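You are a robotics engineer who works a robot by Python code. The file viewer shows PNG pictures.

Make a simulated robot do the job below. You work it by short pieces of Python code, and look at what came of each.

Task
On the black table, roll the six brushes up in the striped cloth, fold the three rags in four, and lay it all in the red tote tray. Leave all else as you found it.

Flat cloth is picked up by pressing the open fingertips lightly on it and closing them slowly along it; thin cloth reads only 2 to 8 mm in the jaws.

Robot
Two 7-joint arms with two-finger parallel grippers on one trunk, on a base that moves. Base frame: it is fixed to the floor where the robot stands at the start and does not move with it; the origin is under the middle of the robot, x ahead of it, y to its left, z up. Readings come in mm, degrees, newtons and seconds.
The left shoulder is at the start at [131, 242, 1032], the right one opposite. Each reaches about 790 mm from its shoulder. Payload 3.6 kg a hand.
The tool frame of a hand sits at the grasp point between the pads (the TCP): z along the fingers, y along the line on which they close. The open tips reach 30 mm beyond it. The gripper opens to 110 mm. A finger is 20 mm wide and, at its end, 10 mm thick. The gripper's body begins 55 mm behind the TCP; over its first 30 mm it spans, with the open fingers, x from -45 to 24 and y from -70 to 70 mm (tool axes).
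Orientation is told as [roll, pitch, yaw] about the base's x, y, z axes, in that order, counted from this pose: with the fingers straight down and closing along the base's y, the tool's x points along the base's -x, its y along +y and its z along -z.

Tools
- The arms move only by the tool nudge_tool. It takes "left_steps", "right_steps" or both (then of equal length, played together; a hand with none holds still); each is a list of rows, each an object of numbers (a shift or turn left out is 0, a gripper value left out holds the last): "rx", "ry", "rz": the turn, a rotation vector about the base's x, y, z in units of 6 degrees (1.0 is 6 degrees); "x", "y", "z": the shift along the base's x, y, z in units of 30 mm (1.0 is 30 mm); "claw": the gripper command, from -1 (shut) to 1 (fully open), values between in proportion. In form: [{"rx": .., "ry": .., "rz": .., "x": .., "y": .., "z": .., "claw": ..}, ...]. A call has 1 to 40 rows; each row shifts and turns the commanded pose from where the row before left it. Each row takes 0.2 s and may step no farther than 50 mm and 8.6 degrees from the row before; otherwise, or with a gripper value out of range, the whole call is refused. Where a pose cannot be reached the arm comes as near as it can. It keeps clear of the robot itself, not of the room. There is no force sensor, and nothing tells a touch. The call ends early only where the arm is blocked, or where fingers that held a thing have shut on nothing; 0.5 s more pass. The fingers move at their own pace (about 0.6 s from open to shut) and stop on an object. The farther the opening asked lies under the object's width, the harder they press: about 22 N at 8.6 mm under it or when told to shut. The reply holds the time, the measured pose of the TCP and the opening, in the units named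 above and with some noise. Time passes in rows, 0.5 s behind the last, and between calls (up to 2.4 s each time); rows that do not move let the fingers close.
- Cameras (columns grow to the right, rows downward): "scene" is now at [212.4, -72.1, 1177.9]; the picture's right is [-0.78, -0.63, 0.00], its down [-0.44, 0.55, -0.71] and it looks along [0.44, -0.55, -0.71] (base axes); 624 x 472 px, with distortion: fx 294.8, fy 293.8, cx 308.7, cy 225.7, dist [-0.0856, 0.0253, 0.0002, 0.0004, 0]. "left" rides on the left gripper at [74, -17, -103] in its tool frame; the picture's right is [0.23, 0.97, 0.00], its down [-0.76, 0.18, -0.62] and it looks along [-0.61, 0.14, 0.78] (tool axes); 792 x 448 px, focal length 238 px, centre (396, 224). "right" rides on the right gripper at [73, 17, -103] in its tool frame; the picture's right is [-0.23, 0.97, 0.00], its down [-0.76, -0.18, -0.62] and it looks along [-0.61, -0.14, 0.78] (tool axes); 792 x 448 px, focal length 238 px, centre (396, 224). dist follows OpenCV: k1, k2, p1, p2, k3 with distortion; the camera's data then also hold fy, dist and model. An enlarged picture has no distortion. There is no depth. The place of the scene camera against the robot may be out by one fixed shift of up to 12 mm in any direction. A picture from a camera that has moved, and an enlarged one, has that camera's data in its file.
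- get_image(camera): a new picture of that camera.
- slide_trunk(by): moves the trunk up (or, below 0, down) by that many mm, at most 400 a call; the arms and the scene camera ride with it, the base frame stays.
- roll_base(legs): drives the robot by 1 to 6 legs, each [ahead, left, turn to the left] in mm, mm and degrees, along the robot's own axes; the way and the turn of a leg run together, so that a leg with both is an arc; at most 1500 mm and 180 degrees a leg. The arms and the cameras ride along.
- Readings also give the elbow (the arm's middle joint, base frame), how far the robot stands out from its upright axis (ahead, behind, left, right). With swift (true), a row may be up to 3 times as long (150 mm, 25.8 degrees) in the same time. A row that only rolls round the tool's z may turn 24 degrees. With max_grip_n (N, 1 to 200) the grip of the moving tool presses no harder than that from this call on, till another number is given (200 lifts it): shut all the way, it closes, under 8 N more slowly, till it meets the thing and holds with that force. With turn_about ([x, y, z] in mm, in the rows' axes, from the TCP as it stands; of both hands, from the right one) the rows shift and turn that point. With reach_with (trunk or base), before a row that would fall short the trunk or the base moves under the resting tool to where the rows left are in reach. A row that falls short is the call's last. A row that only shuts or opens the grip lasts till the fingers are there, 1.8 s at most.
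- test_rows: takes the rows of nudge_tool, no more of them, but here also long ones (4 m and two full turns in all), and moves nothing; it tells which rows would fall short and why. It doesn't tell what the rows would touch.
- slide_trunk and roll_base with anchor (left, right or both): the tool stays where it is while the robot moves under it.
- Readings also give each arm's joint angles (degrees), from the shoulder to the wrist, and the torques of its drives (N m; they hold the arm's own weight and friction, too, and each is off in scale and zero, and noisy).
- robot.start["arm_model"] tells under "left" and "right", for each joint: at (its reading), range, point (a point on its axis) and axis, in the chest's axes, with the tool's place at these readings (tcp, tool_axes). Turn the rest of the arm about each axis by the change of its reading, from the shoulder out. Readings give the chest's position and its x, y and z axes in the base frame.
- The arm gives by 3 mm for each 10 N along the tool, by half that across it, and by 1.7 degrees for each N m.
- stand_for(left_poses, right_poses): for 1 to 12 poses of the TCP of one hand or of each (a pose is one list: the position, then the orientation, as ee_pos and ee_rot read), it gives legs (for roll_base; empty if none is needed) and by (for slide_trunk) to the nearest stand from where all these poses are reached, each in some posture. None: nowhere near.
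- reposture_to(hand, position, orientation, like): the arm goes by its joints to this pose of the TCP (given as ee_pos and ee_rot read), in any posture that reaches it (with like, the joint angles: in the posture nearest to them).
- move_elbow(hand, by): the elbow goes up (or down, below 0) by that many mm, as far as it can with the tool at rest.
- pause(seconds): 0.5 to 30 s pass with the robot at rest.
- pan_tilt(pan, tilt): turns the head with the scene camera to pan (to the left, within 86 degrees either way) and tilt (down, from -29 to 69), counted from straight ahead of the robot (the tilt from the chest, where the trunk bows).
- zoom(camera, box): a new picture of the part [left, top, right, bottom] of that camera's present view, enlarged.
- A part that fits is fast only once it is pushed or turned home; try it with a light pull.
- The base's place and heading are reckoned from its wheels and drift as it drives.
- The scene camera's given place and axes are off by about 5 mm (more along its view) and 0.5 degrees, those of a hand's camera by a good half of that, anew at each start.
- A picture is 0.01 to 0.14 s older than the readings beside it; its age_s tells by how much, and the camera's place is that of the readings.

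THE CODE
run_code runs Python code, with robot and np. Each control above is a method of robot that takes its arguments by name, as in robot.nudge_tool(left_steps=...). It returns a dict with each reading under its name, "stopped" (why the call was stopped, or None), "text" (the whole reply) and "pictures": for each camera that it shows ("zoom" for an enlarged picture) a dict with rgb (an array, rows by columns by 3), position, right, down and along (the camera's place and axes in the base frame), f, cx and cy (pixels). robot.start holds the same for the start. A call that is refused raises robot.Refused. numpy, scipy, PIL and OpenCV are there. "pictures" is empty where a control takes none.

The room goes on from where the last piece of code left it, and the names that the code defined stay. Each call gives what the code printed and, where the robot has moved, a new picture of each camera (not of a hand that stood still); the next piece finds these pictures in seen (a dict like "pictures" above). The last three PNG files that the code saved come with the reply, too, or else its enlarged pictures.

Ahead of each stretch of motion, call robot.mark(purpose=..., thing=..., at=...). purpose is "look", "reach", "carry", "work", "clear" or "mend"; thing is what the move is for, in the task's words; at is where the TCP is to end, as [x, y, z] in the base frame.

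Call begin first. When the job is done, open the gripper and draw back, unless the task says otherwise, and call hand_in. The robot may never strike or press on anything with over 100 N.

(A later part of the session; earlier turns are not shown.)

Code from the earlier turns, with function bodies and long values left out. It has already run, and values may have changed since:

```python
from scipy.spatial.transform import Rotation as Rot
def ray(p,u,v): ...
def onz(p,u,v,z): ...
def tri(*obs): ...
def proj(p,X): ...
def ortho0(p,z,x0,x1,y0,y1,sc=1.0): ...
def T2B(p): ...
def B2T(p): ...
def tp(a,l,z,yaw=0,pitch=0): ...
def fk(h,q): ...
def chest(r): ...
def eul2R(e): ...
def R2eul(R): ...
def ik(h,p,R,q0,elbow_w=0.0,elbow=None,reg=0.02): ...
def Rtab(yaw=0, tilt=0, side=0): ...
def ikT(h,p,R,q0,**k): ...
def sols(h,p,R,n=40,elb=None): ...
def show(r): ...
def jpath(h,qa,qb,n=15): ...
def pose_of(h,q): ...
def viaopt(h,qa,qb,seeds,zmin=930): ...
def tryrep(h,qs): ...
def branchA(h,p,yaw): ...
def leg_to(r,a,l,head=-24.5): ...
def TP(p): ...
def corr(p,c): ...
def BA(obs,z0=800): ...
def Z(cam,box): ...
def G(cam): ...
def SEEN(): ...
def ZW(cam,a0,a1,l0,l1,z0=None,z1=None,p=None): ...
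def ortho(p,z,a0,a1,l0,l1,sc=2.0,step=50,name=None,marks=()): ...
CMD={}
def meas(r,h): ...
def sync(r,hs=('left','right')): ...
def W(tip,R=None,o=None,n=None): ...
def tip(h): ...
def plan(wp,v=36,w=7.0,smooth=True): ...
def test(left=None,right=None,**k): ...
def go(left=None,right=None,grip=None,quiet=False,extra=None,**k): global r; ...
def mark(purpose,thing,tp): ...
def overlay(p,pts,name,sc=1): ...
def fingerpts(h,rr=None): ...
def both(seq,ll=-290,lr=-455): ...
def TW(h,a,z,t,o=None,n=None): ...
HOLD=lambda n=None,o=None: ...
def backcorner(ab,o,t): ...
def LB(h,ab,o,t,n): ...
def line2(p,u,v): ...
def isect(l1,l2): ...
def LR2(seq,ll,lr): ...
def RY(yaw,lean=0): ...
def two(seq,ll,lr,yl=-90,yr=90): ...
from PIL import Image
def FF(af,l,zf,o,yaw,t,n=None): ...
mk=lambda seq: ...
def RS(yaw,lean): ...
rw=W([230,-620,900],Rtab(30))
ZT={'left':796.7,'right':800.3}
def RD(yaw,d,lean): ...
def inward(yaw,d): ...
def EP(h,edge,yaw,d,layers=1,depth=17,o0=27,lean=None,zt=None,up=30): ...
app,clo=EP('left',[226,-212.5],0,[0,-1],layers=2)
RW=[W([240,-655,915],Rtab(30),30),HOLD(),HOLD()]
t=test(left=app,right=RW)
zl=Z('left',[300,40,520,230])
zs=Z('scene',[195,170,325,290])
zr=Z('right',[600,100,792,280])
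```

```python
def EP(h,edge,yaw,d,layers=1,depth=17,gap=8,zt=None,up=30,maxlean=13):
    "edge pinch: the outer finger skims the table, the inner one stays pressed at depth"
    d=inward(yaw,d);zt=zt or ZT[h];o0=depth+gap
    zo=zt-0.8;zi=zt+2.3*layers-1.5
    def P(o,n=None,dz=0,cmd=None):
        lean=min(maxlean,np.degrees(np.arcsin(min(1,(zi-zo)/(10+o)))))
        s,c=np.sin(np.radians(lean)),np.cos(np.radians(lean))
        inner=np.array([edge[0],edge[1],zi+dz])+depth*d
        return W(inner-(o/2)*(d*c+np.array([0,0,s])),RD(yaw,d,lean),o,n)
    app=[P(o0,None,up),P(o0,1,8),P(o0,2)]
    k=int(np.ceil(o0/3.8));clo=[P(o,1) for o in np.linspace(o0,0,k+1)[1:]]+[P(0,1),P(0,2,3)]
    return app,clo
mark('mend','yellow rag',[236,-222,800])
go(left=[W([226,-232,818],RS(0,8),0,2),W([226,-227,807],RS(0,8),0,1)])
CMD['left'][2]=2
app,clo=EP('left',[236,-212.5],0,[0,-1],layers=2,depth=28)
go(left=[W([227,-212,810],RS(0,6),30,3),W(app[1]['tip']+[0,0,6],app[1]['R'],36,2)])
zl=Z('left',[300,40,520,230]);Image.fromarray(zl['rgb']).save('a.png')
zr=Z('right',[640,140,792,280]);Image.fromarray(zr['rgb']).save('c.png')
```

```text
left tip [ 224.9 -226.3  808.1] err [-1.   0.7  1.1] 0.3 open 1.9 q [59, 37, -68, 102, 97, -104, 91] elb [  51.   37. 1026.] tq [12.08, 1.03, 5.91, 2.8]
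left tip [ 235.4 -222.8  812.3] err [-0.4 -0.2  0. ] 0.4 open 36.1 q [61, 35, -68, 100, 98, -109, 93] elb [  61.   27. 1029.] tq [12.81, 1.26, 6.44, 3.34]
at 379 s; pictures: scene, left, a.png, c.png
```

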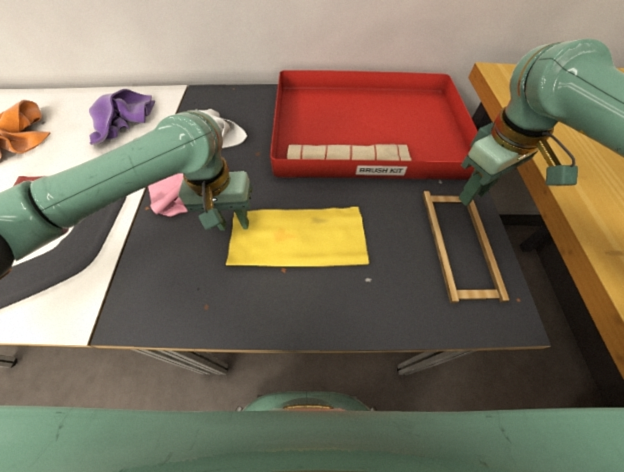

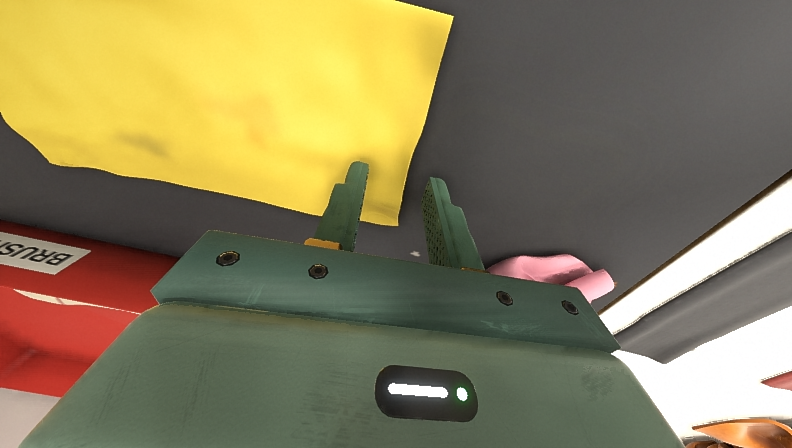

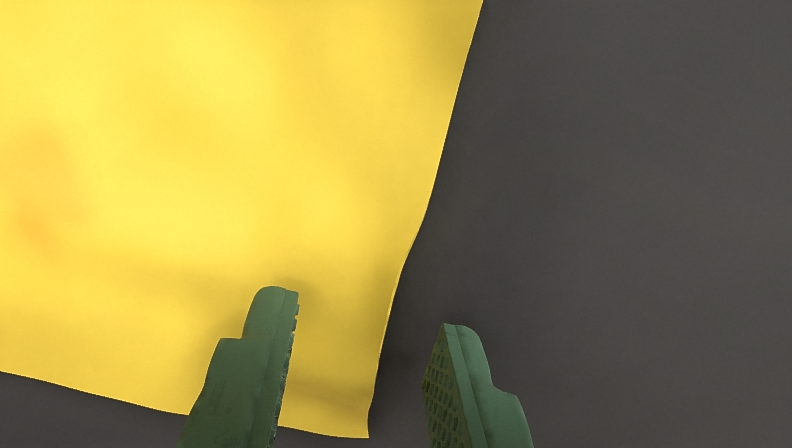

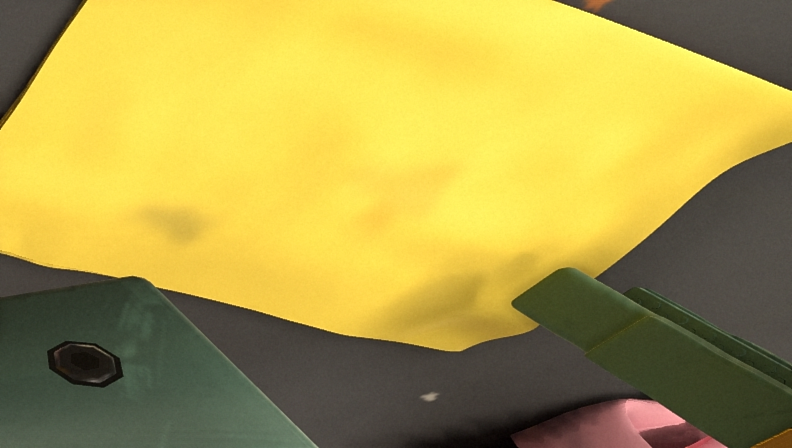

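```python
e=onz(zl,392,300,803);print(e,onz(zl,420,230,803))
app,clo=EP('left',[236,e[1]],0,[0,-1],layers=2,depth=31,gap=6)
mark('reach','yellow rag',app[-1]['tip'])
go(left=app[2:]);go(left=clo,smooth=False)
zl=Z('left',[340,110,460,210]);Image.fromarray(zl['rgb']).save('b.png')
mark('work','yellow rag',[236,-258,840])
go(left=[W([236,-256,838],RS(0,9),0,3)])
zl=Z('left',[300,40,520,230]);Image.fromarray(zl['rgb']).save('a.png')
zs=Z('scene',[195,170,325,290]);Image.fromarray(zs['rgb']).save('c.png')
```

```text
[ 225.  -216.6  803. ] [ 205.2 -214.7  803. ]
left tip [ 235.5 -228.6  799.3] err [-0.4  0.6  1. ] 0.3 open 36.5 q [60, 34, -68, 98, 96, -107, 92] elb [  61.   20. 1022.] tq [11.96, -0.04, 5.3, 3.09]
left tip [ 235.3 -246.9  803. ] err [-0.7  0.6  0.3] 0.3 open 3.0 q [57, 35, -64, 99, 95, -100, 86] elb [  51.   26. 1014.] tq [12.03, 1.47, 6.16, 3.8]
left tip [ 235.2 -255.1  838.9] err [-0.7  0.8  0.9] 0.2 open 3.0 q [63, 33, -68, 102, 101, -108, 96] elb [  72.   18. 1036.] tq [12.77, 0.14, 6.53, 2.98]
at 383 s; pictures: scene, left, b.png, a.png, c.png
```

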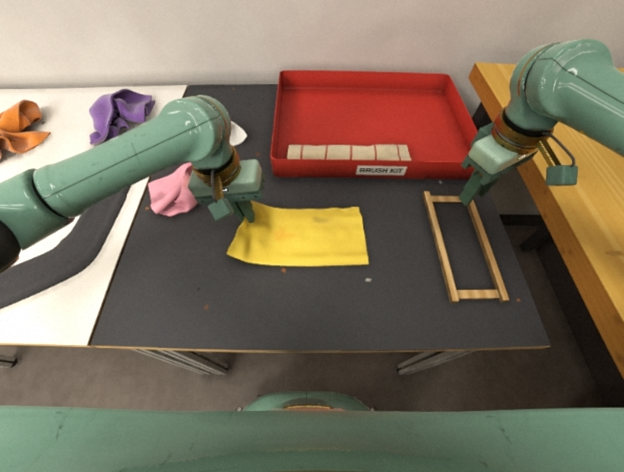

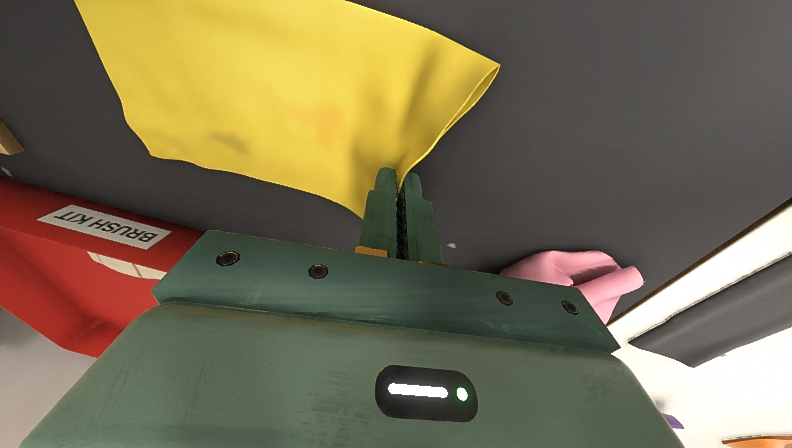

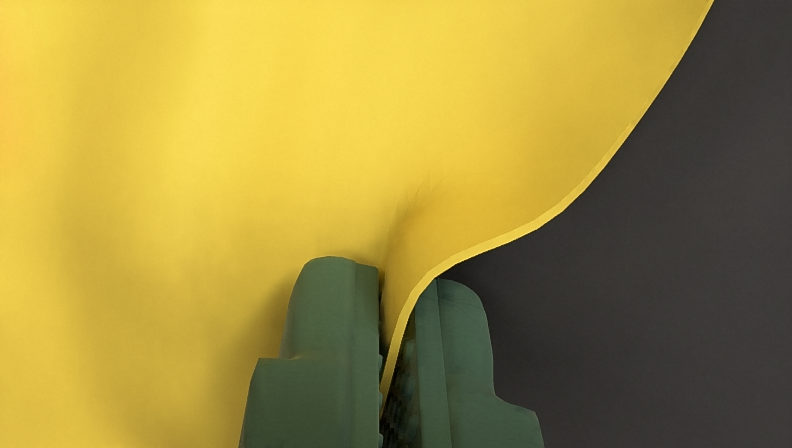

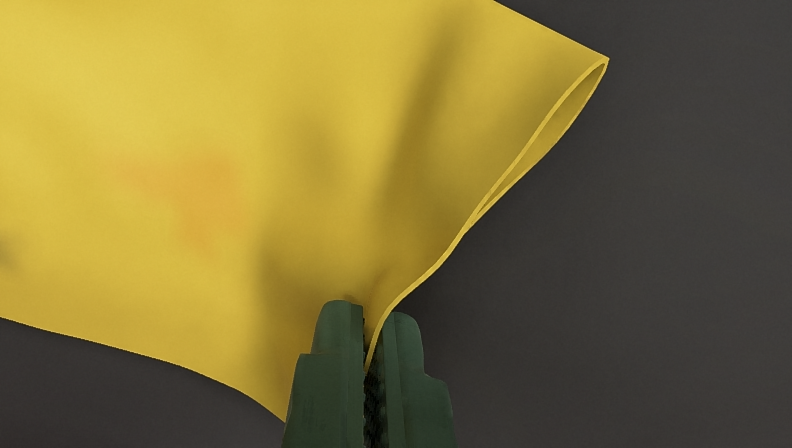

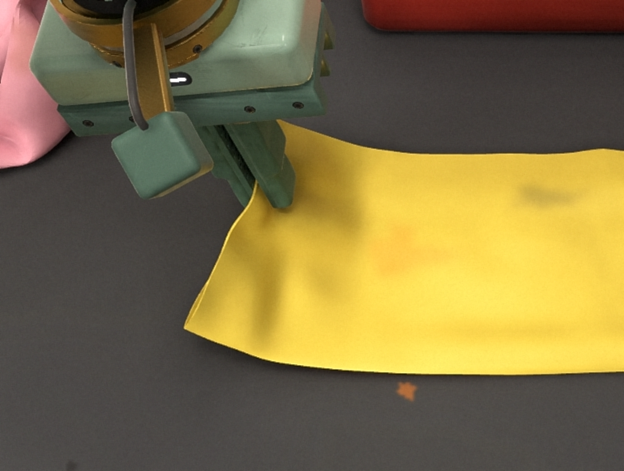

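```python
w=[W([237,-298,888],RS(1,2),0,2),W([240,-355,907],RS(2,-6),0,2),W([243,-412,884],RS(3,-13),0,2),W([245,-436,853],RS(4,-18),0,2)]
t=test(left=w+[W([246,-455,812],RS(4,-20))]);assert 'every row' in t
mark('work','yellow rag',[245,-436,853])
go(left=w)
zl=Z('left',[270,10,560,230]);Image.fromarray(zl['rgb']).save('a.png')
zs=Z('scene',[260,170,410,290]);Image.fromarray(zs['rgb']).save('b.png')
zr=Z('right',[480,60,792,280]);Image.fromarray(zr['rgb']).save('c.png')
```

```text
10 rows: left hand would fall short: row 10 (row 10: joint 2 at its end (1 is at the shoulder); short by 11.0 mm and 0.0 degrees; the last pose is in reach with the trunk moved by -100.0 mm; with reach_with the robot looks for a place from which the rows are in reach)
Traceback (most recent call last):
  File "code138", line 2, in <module>
    t=test(left=w+[W([246,-455,812],RS(4,-20))]);assert 'every row' in t
                                                        ^^^^^^^^^^^^^^^^
AssertionError
at 383 s; pictures: scene
```

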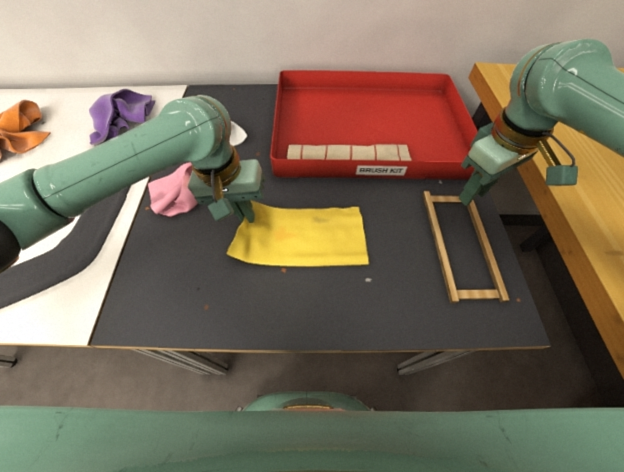

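```python
w=[W([237,-298,888],RS(1,2),0,2),W([240,-355,907],RS(2,-6),0,2),W([243,-412,884],RS(3,-12),0,2),W([245,-436,853],RS(4,-15),0,2)]
t=test(left=w+[W([246,-458,812],RS(4,-14))]);assert 'every row' in t
mark('work','yellow rag',[245,-436,853])
go(left=w)
zl=Z('left',[270,10,560,230]);Image.fromarray(zl['rgb']).save('a.png')
zs=Z('scene',[260,170,410,290]);Image.fromarray(zs['rgb']).save('b.png')
zr=Z('right',[480,60,792,280]);Image.fromarray(zr['rgb']).save('c.png')
```

```text
10 rows: every row is in reach
left tip [ 243.9 -435.   853.4] err [-1.2  0.9  0.4] 0.2 open 3.0 q [80, -13, -88, 58, 110, -125, 119] elb [ 123. -230. 1095.] tq [13.84, -3.01, 5.64, 2.11]
at 386 s; pictures: scene, left, a.png, b.png, c.png
```

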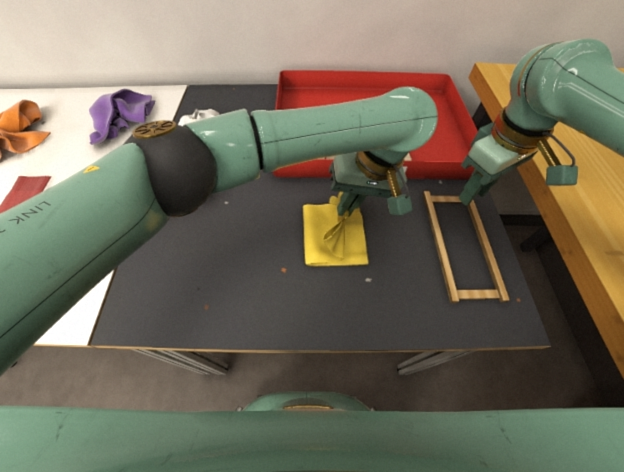

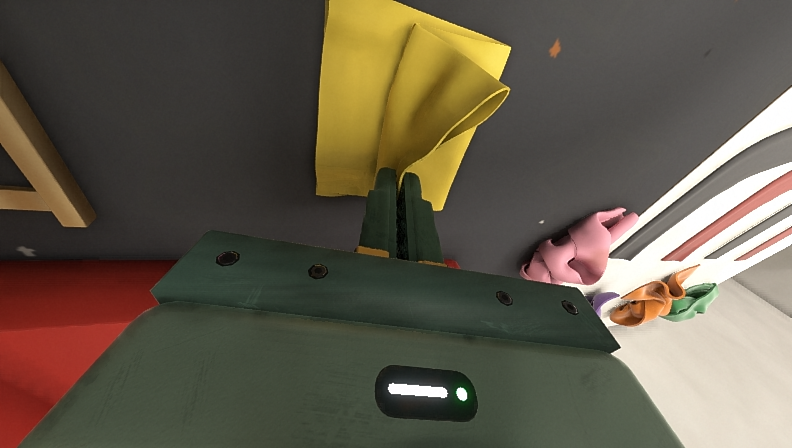

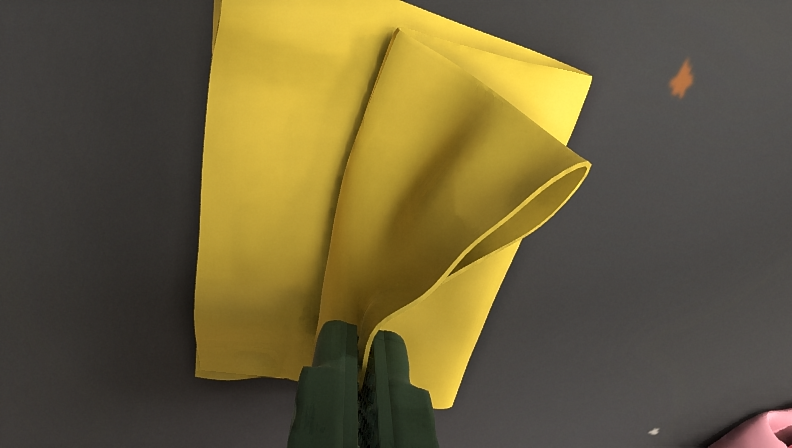

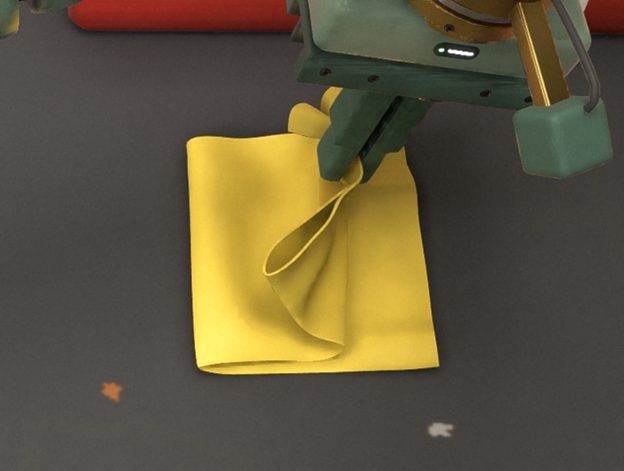

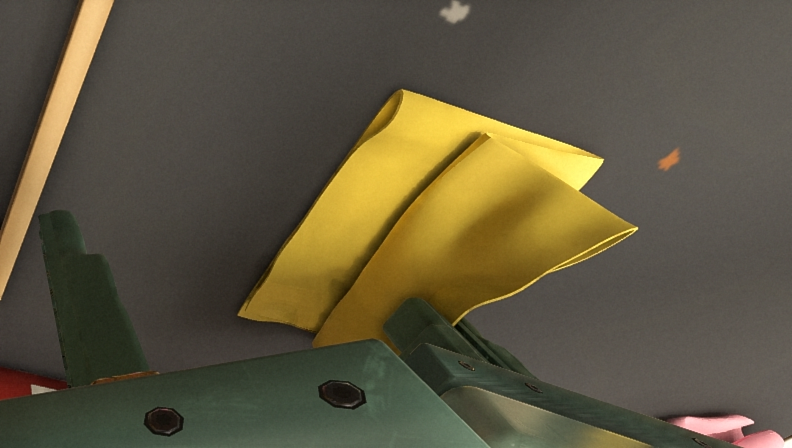

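```python
for p,yaw,ln in (([245,-450,858],15,-18),([245,-450,858],20,-25),([245,-445,868],20,-30),([245,-445,868],20,-40),([246,-462,815],15,-14),([246,-462,815],15,-20)):
    print(p,yaw,ln,end=' ');test(left=[W(p,RS(yaw,ln))])
```

```text
[245, -450, 858] 15 -18 2 rows: every row is in reach
[245, -450, 858] 20 -25 3 rows: left hand would fall short: row 3 (row 3: joint 2 at its end (1 is at the shoulder); short by 5.0 mm and 4.0 degrees; the last pose is in reach with the trunk moved by -100.0 mm; with reach_with the robot looks for a place from which the rows are in reach)
[245, -445, 868] 20 -30 4 rows: left hand would fall short: row 3, 4 (row 3: joint 2 at its end (1 is at the shoulder); short by 3.0 mm and 2.0 degrees; the last pose is in reach with the trunk moved by -150.0 mm; with reach_with the robot looks for a place from which the rows are in reach)
[245, -445, 868] 20 -40 5 rows: left hand would fall short: row 3, 4, 5 (row 3: joint 2 at its end (1 is at the shoulder); short by 5.0 mm and 6.0 degrees; no clear posture reaches the last pose from here; it does with the base 0.0 mm ahead and -100.0 to the left; it does with the tool turned by [-29.0, 5.0, -7.0] degrees about the base axes; with reach_with the robot looks for a place from which the rows are in reach)
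[246, -462, 815] 15 -14 2 rows: every row is in reach
[246, -462, 815] 15 -20 2 rows: left hand would fall short: row 2 (row 2: joint 2 at its end (1 is at the shoulder); short by 13.0 mm and 3.0 degrees; the last pose is in reach with the trunk moved by -100.0 mm; with reach_with the robot looks for a place from which the rows are in reach)
at 386 s; pictures: scene
```

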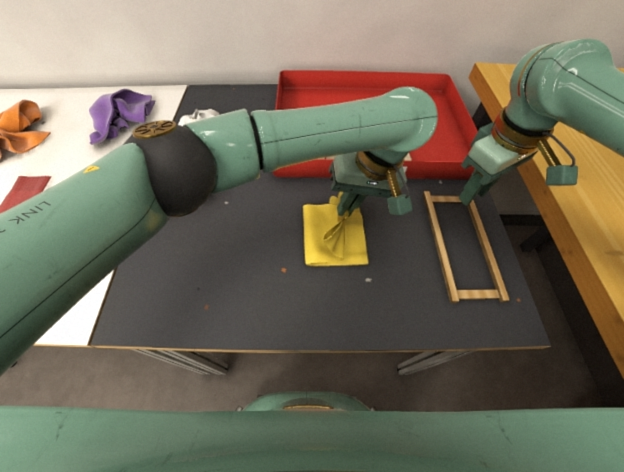

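```python
w=[W([247,-453,855],RS(26,-17),0,4)]
t=test(left=w);assert 'every row' in t
go(left=w)
zl=Z('left',[270,0,560,230]);Image.fromarray(zl['rgb']).save('a.png')
zs=Z('scene',[270,170,410,290]);Image.fromarray(zs['rgb']).save('b.png')
zr=Z('right',[480,60,792,280]);Image.fromarray(zr['rgb']).save('c.png')
```

```text
4 rows: every row is in reach
left tip [ 246.8 -452.7  855.4] err [-0.1  0.3  0.4] 0.2 open 3.0 q [82, -20, -90, 47, 112, -124, 137] elb [ 113. -263. 1106.] tq [14.51, -2.86, 4.56, 1.74]
at 387 s; pictures: scene, left, a.png, b.png, c.png
```

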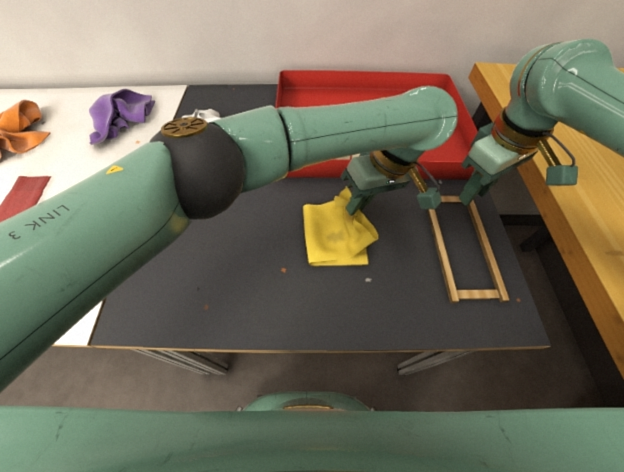

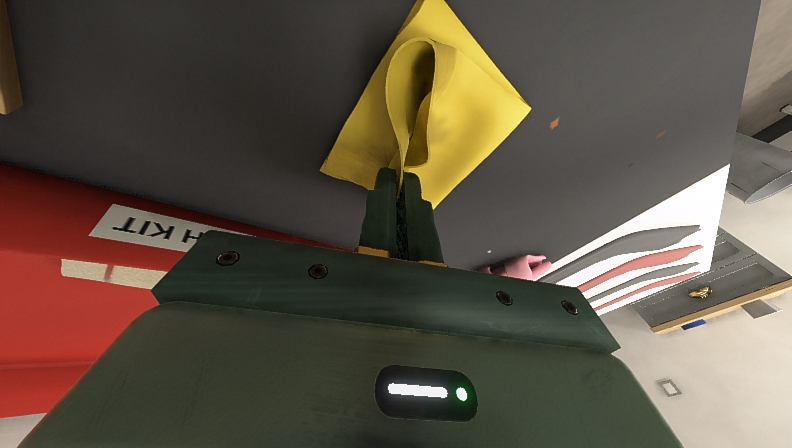

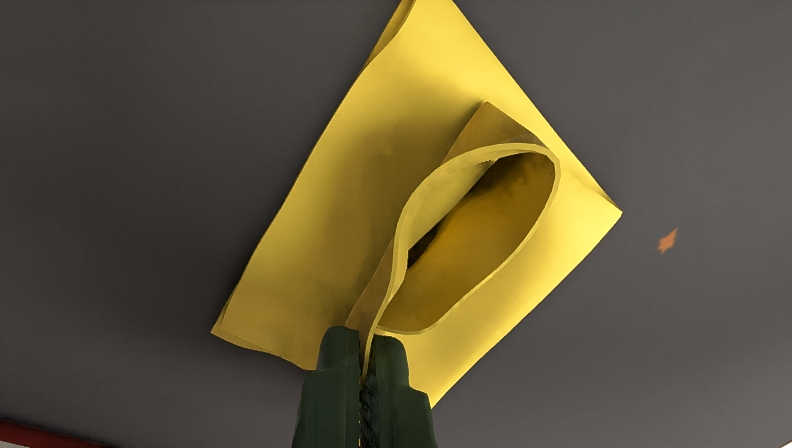

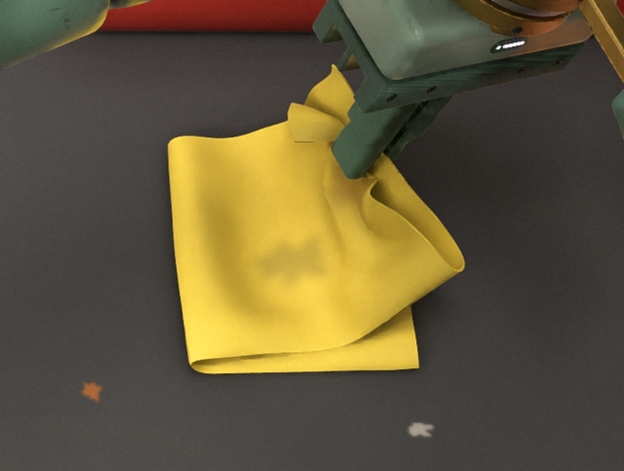

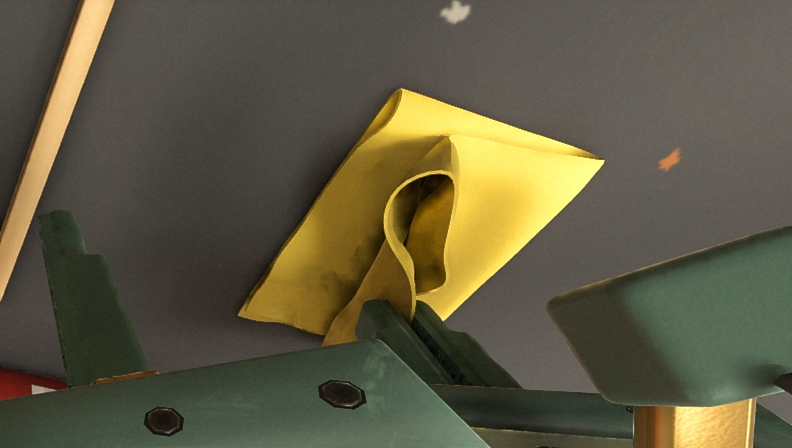

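```python
w=[W([247,-460,832],RS(18,-16),0,2),W([247,-462,813],RS(0,-13),0,3)]
t=test(left=w);assert 'every row' in t
mark('work','yellow rag',[247,-462,813])
go(left=w)
zl=Z('left',[270,0,560,230]);Image.fromarray(zl['rgb']).save('a.png')
zs=Z('scene',[270,170,410,290]);Image.fromarray(zs['rgb']).save('b.png')
zr=Z('right',[480,60,792,280]);Image.fromarray(zr['rgb']).save('c.png')
```

```text
5 rows: every row is in reach
left tip [ 246.3 -461.7  813.1] err [-0.6  0.2  0.1] 0.3 open 3.0 q [76, -20, -88, 44, 101, -115, 104] elb [ 103. -265. 1080.] tq [13.35, -4.03, 4.59, 2.32]
at 389 s; pictures: scene, left, a.png, b.png, c.png
```

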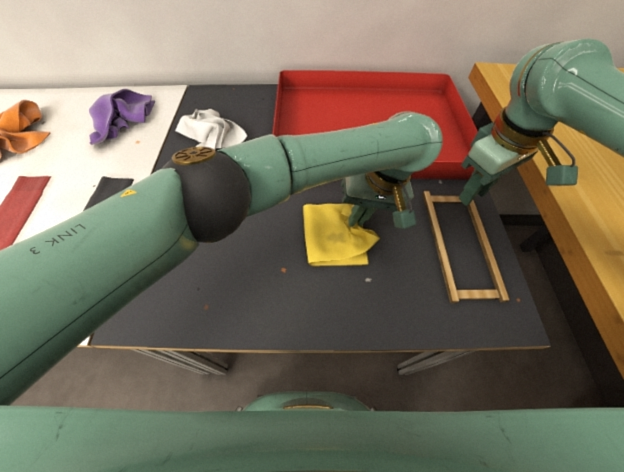

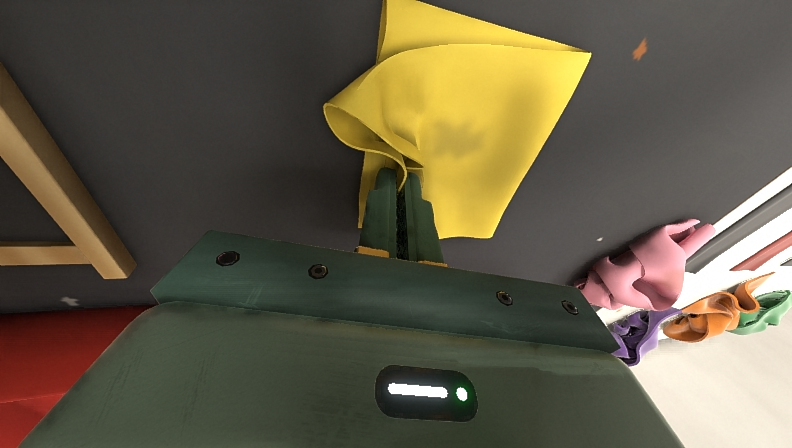

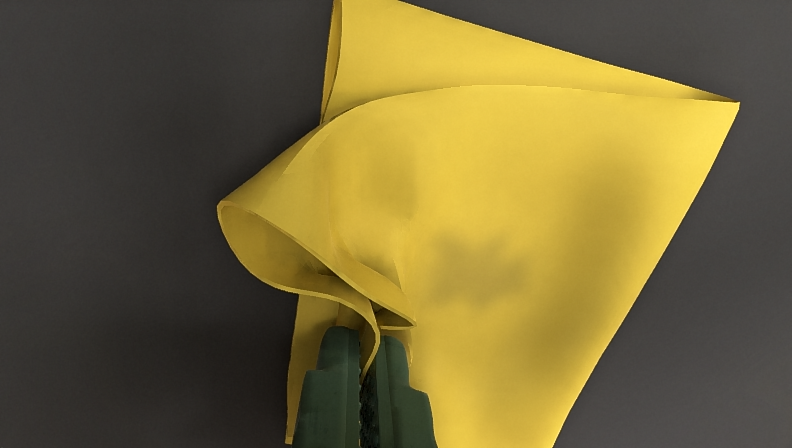

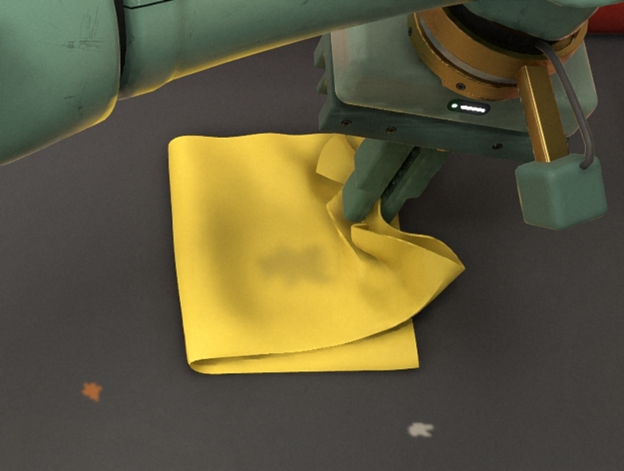

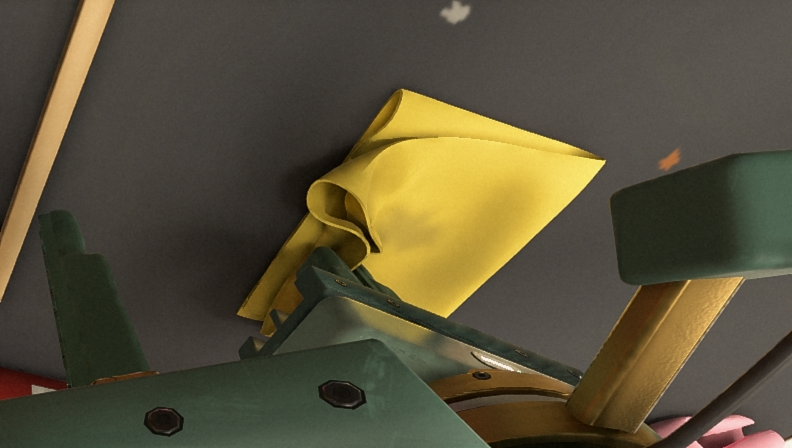

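```python
CMD['left'][2]=3
w=[W([247,-474,817],RS(0,-4),34,4),W([247,-462,858],RS(0,0),34,2),W([245,-400,905],RS(-5,0),34,2)]
t=test(left=w);assert 'every row' in t
mark('clear','yellow rag',[245,-400,905])
go(left=w)
zl=Z('left',[200,0,480,200]);Image.fromarray(zl['rgb']).save('a.png')
zs=Z('scene',[270,170,410,290]);Image.fromarray(zs['rgb']).save('b.png')
zr=Z('right',[480,60,792,280]);Image.fromarray(zr['rgb']).save('c.png')
```

```text
9 rows: every row is in reach
left tip [ 244.4 -398.9  905.6] err [-0.6  1.   0.6] 0.2 open 33.4 q [84, 6, -81, 83, 114, -117, 110] elb [ 144. -128. 1109.] tq [15.09, -1.97, 6.56, 1.64]
at 391 s; pictures: scene, left, a.png, b.png, c.png
```

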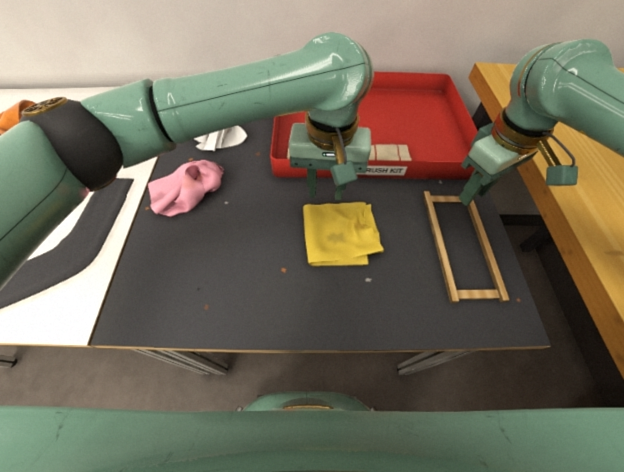

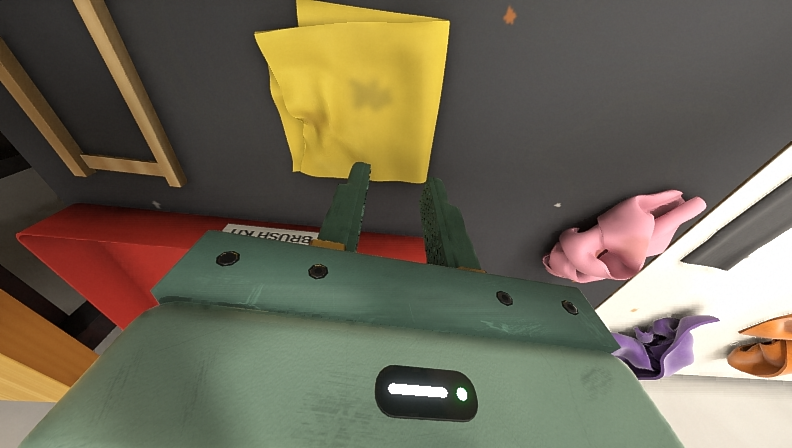

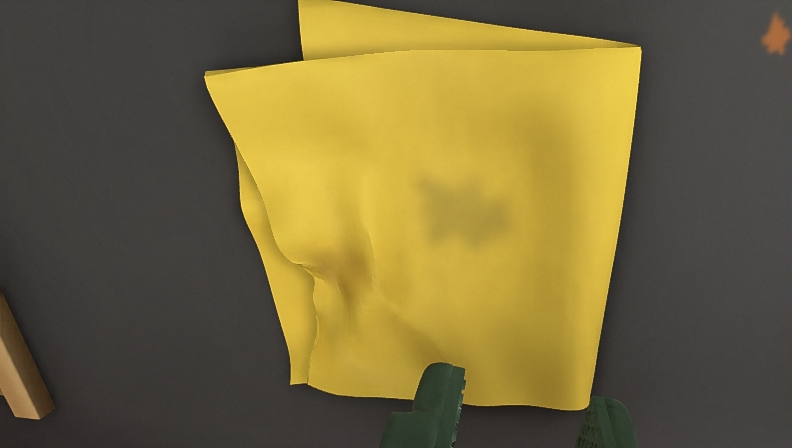

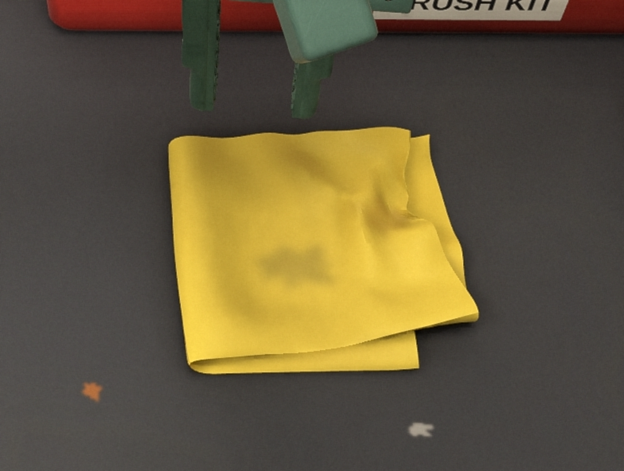

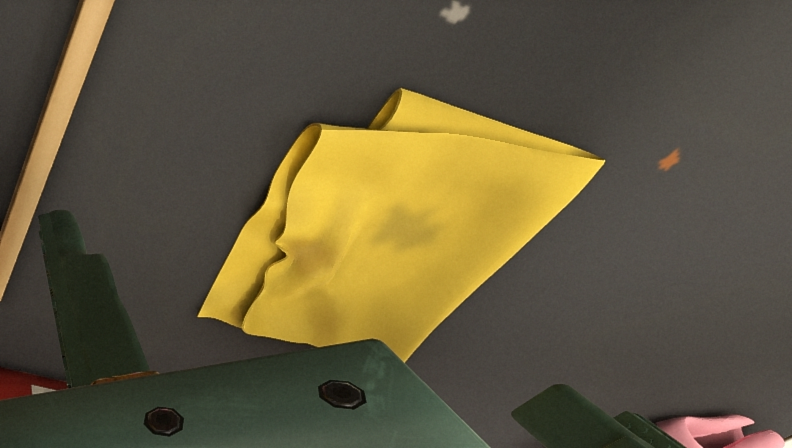

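```python
ortho(zs,808,130,330,-540,-320,sc=4,name='a.png')
zt=Z('scene',[255,55,505,195]);ortho(zt,802,360,780,-800,-260,sc=1.8,name='b.png')
da=-231+160
lw=W([300,-100,950],Rtab(-60))
for l in (-688,-530,-380):
    w=[W([225,-372,830],RS(0,14)),W([300,-450,1000],Rtab(45,-5)),W([610+da,l,990],Rtab(90,-20)),W([610+da,l,915],Rtab(90,-20)),W([540+da,l,900],Rtab(90,-20)),W([495+da,l,815],Rtab(90,-15))]
    print(l,end=' ');test(right=w,left=[lw]*len(w))
```

```text
-688 37 rows: right hand would fall short: row 27, 28, 32 (row 27: the arm is stretched; short by 18.0 mm and 3.0 degrees; another posture of the arm reaches the last pose; with reach_with the robot looks for a place from which the rows are in reach)
-530 35 rows: right hand would fall short: row 25, 26, 30 (row 25: the arm is stretched; short by 12.0 mm and 2.0 degrees; another posture of the arm reaches the last pose; with reach_with the robot looks for a place from which the rows are in reach)
-380 34 rows: right hand would fall short: row 24, 25, 26 (row 24: the arm is stretched; short by 41.0 mm and 6.0 degrees; the last pose is in reach with the trunk moved by -100.0 mm; with reach_with the robot looks for a place from which the rows are in reach)
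at 391 s; pictures: scene, a.png, b.png
```

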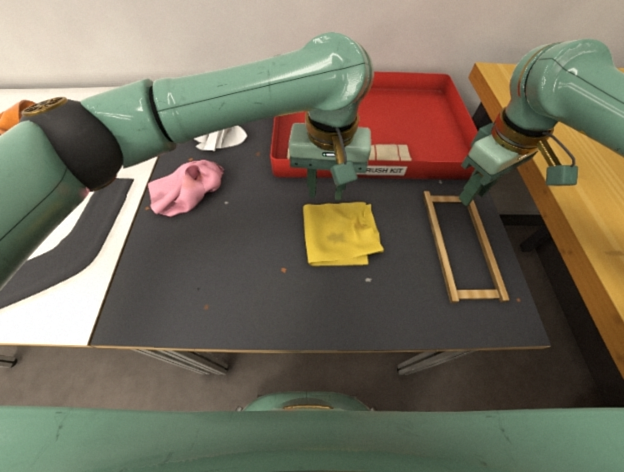

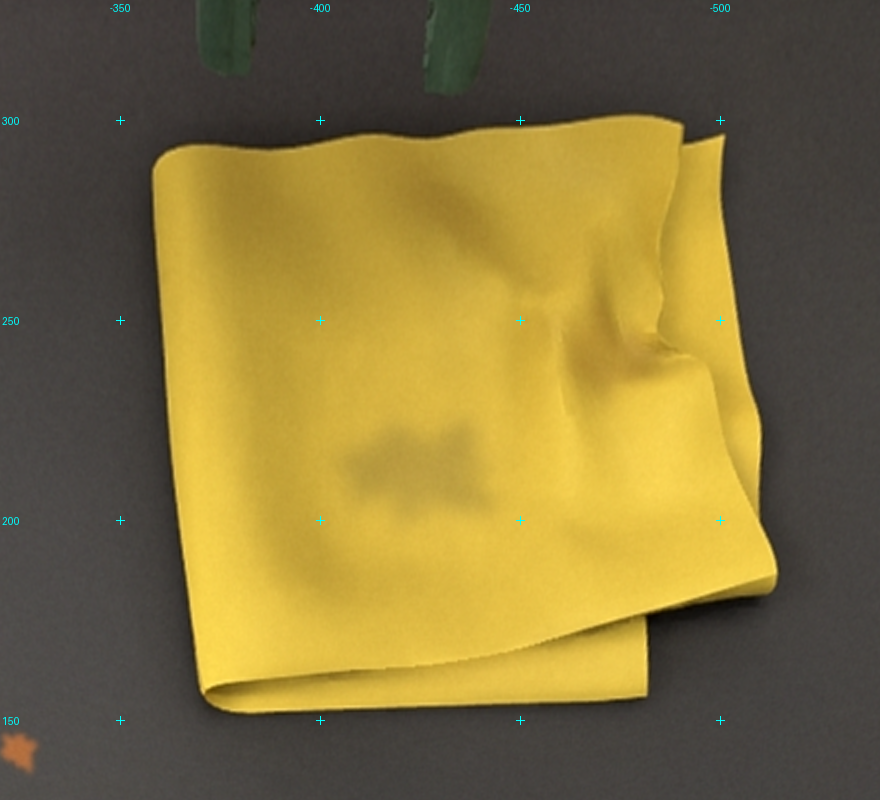

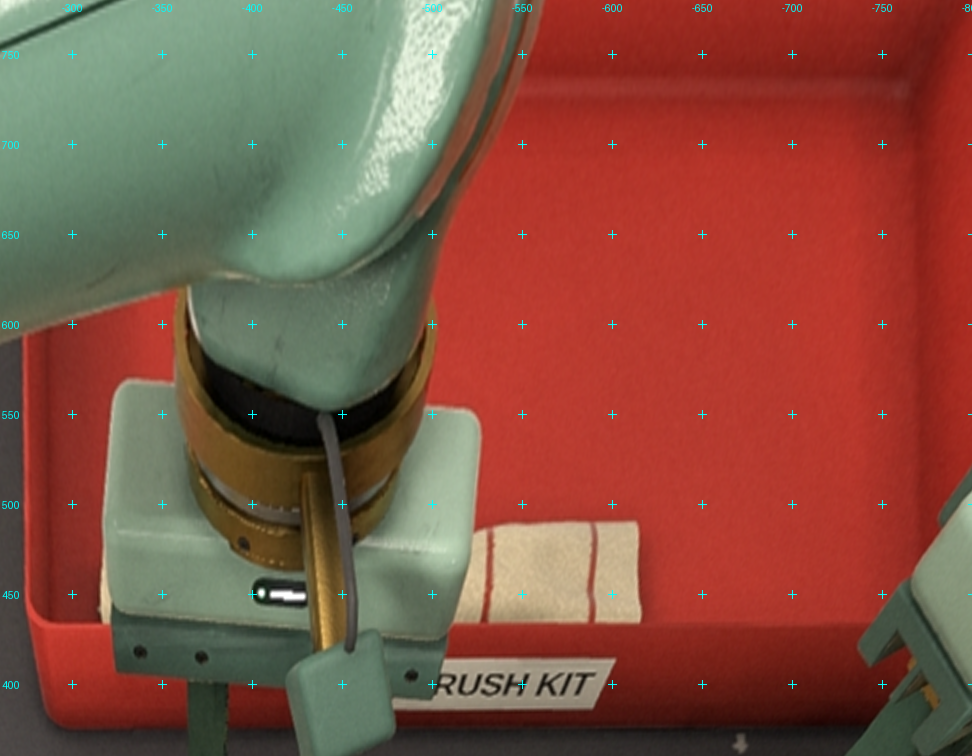

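```python
def layw(l,da=0,a1=500,yaw=90,zf=802):
    return [W([a1+70+da,l,zf+175],Rtab(yaw,-30)),W([a1+108+da,l,zf+128],Rtab(yaw,-36),None,2),W([a1+100+da,l,zf+103],Rtab(yaw,-36),None,1),W([a1+55+da,l,zf+88],Rtab(yaw,-33),None,2),W([a1+15+da,l,zf+52],Rtab(yaw,-26),None,2),W([a1+da,l,zf+14],Rtab(yaw,-14),None,2)]
for l in (-688,-530,-380):
    w=[W([225,-372,830],RS(0,14)),W([300,-450,1000],Rtab(45,-5))]+layw(l,da)
    print(l,end=' ');test(right=w,left=[lw]*len(w))
print(onz(zl,590,405,806),onz(zl,640,47,806),onz(zl,618,230,806))
```

```text
-688 37 rows: every row is in reach
-530 36 rows: every row is in reach
-380 36 rows: right hand would fall short: row 28, 29 (row 28: the arm is stretched; short by 11.0 mm and 1.0 degrees; the last pose is in reach with the trunk moved by -100.0 mm; with reach_with the robot looks for a place from which the rows are in reach)
[ 288.8 -357.1  806. ] [ 156.6 -370.1  806. ] [ 211.4 -363.3  806. ]
at 391 s; pictures: scene
```

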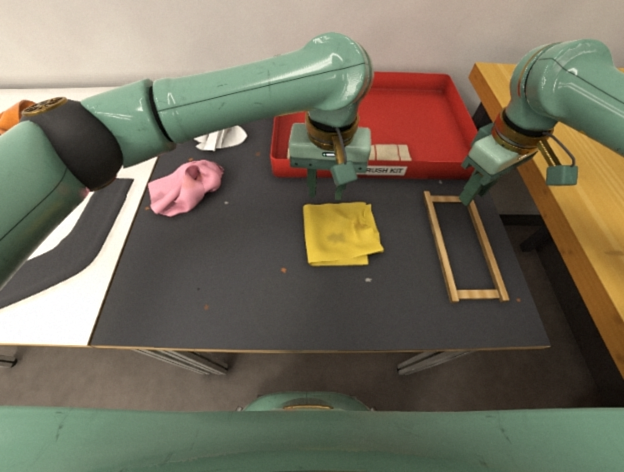

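```python
app,clo=EP('right',[222,-359],5.5,[0,-1],layers=4,depth=25,gap=10,maxlean=15,up=35)
L=[W([255,-200,960],Rtab(-45),40),W([265,-70,985],Rtab(-85),40)]
R=[W([232,-500,900],RS(17,5),35),app[0]]
t=test(left=L,right=R);assert 'every row' in t
mark('reach','yellow rag',app[-1]['tip'])
go(left=L,right=R)
zr=Z('right',[260,20,560,230]);Image.fromarray(zr['rgb']).save('a.png')
print([np.round(proj(zr,np.array(p))) for p in ([222,-359,808],[180,-363,808])])
```

```text
12 rows: every row is in reach
left tip [264.9 -69.2 985.1] err [-0.1  0.8  0.1] 0.2 open 39.5 q [75, 51, -54, 100, 133, -141, 13] elb [  45.   96. 1115.] tq [13.19, 1.83, 6.44, 1.86]
right tip [ 222.1 -366.6  840.2] err [-0.6  0.2  0.5] 0.2 open 34.6 q [78, 3, -87, 82, 109, -123, 115] elb [ 135. -601. 1075.] tq [14.23, -1.05, 5.34, 2.58]
[array([415., 302.]), array([390., 168.])]
at 394 s; pictures: scene, right, left, a.png
```

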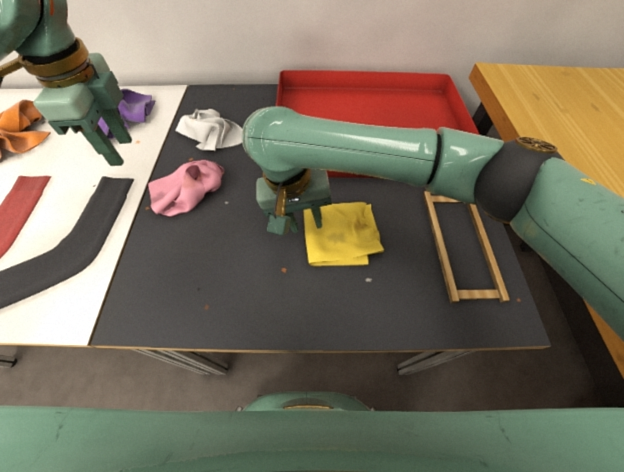

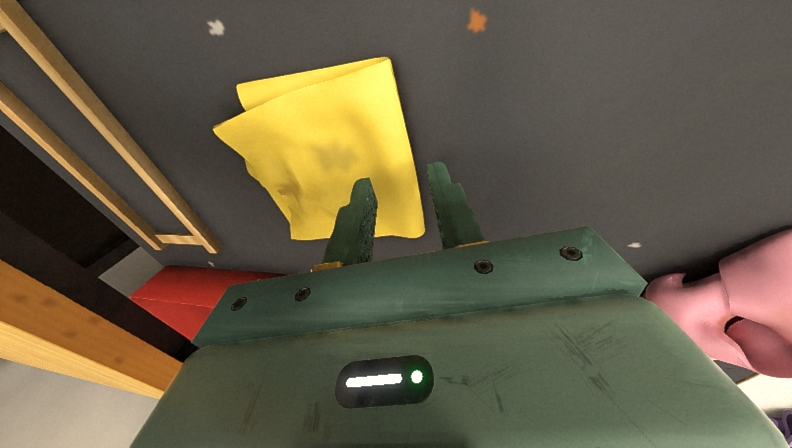

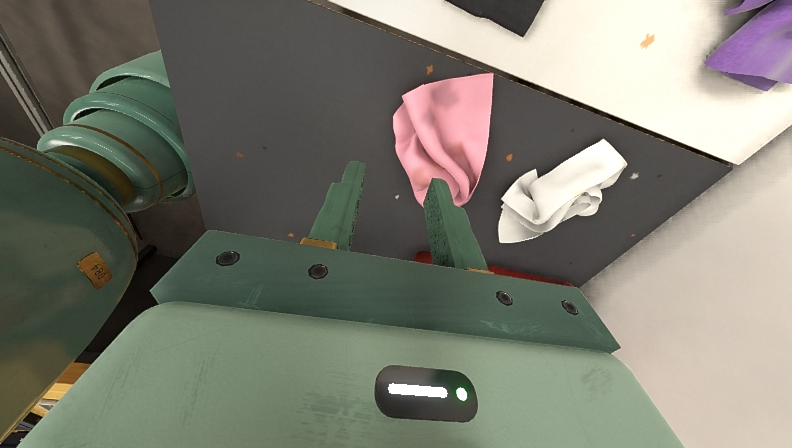

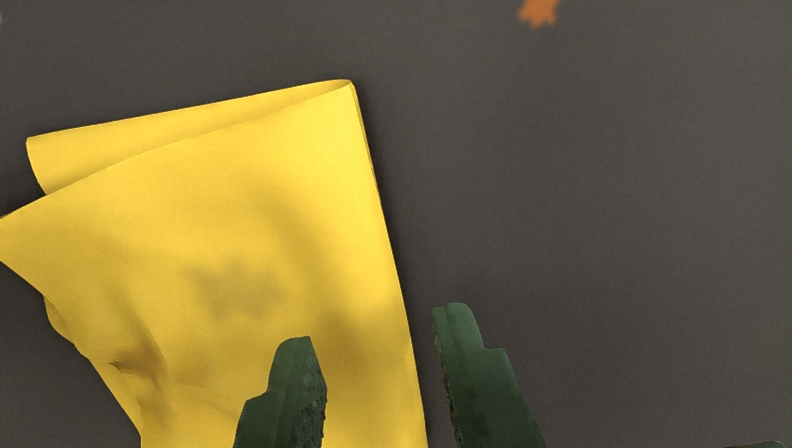

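```python
e=onz(zr,404,302,810);print(e)
app,clo=EP('right',e,5.5,[0,-1],layers=4,depth=26,gap=9,maxlean=15,up=35)
go(right=app[1:]);go(right=clo,smooth=False)
zr=Z('right',[330,100,470,220]);Image.fromarray(zr['rgb']).save('b.png')
mark('carry','yellow rag',[240,-470,975])
w=[W([226,-405,870],RS(8,14),0,2),W([232,-450,925],RS(15,14),0,2),W([250,-490,980],Rtab(40,-8,-8),0,3)]
t=test(right=w);assert 'every row' in t
go(right=w)
zs=Z('scene',[280,110,460,270]);Image.fromarray(zs['rgb']).save('a.png')
```

```text
[ 221.  -362.4  810. ]
right tip [ 221.4 -371.5  806.5] err [-0.3 -0.4  1.8] 0.2 open 34.2 q [73, 3, -88, 80, 102, -119, 111] elb [ 125. -603. 1054.] tq [12.27, -1.23, 4.18, 2.14]
right tip [ 222.5 -388.7  812.2] err [-1.1 -0.3  1.2] 0.3 open 3.0 q [76, 4, -90, 81, 105, -123, 115] elb [ 130. -606. 1064.] tq [14.54, -1.54, 4.79, 2.3]
8 rows: every row is in reach
right tip [ 249.5 -490.   981.2] err [-0.6  0.   1.2] 0.2 open 3.0 q [88, 27, -75, 106, 126, -139, 88] elb [ 129. -729. 1138.] tq [14.62, -0.18, 5.09, 0.91]
at 400 s; pictures: scene, right, b.png, a.png
```

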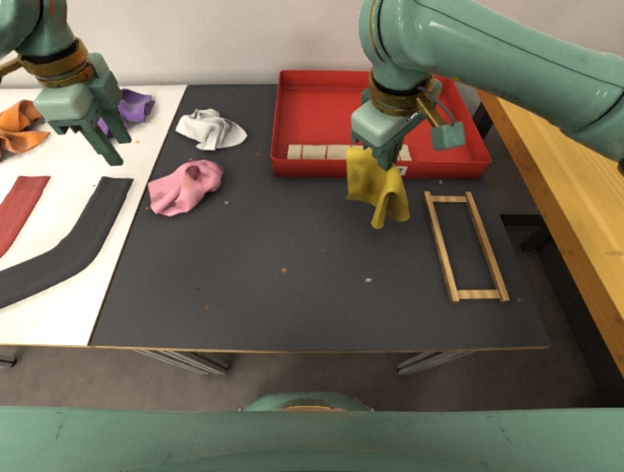

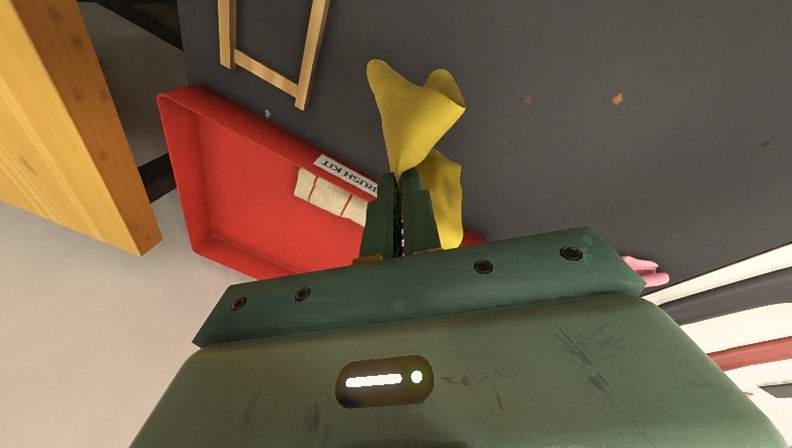

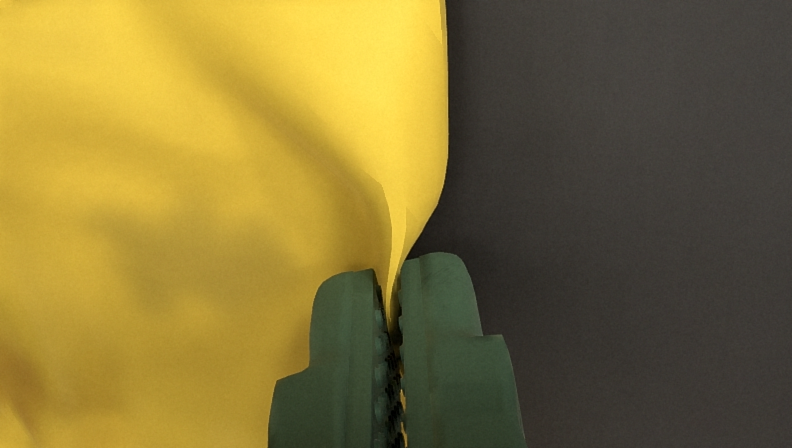

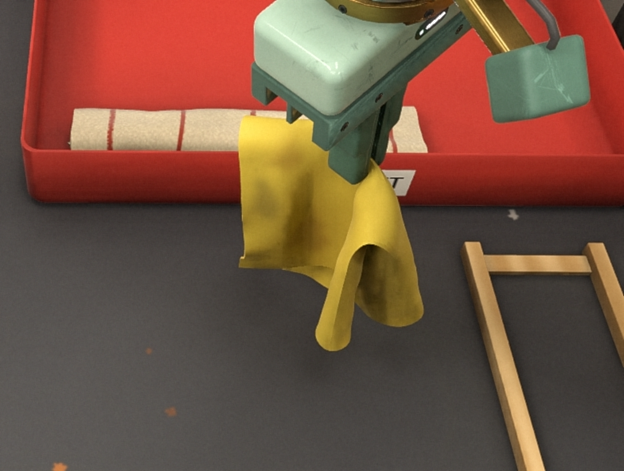

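```python
mark('carry','yellow rag',[570,-688,985])
go(right=[W([290,-560,1010],Rtab(65,-18),0,4)])
r=robot.roll_base(legs=[[72,0,0]]);print(r['stopped']);sync(r);show(r)
w=[W([470,-650,1010],Rtab(82,-28),0),W([585,-686,970],Rtab(90,-38),0,4)]
t=test(right=w);assert 'every row' in t
go(right=w)
zs=Z('scene',[330,50,500,200]);Image.fromarray(zs['rgb']).save('a.png')
zr=Z('right',[270,20,530,230]);Image.fromarray(zr['rgb']).save('b.png')
```

```text
right tip [ 289.4 -560.2 1011.2] err [-0.6 -0.3  1.2] 0.2 open 3.0 q [76, 38, -54, 112, 114, -136, 46] elb [  87. -788. 1102.] tq [14.06, 0.8, 5.13, 1.42]
None
t 403.3 stopped None
  left T [ 337.9  -69.4 1015.7] tip [337.9 -69.4 985.7] eul [  0.    0.  -85.1] open 39.5 q [75, 51, -54, 101, 133, -141, 13] elb [ 119.   96. 1115.]
  right T [ 353.3 -560.2 1040. ] tip [ 362.6 -560.2 1011.5] eul [-16.4  -7.6  65.7] open 3.0 q [76, 38, -55, 112, 114, -137, 46] elb [ 161. -788. 1102.]
  base [-161.4 -371.4] -24.6 chest [-105.6 -372.3 1189.1]
8 rows: every row is in reach
right tip [ 584.6 -686.9  969.5] err [-0.4 -0.7 -0.4] 0.4 open 3.0 q [69, 27, -35, 63, 61, -86, -50] elb [ 176. -740. 1068.] tq [17.32, 2.12, 3.51, 4.82]
at 406 s; pictures: scene, right, left, a.png, b.png
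```

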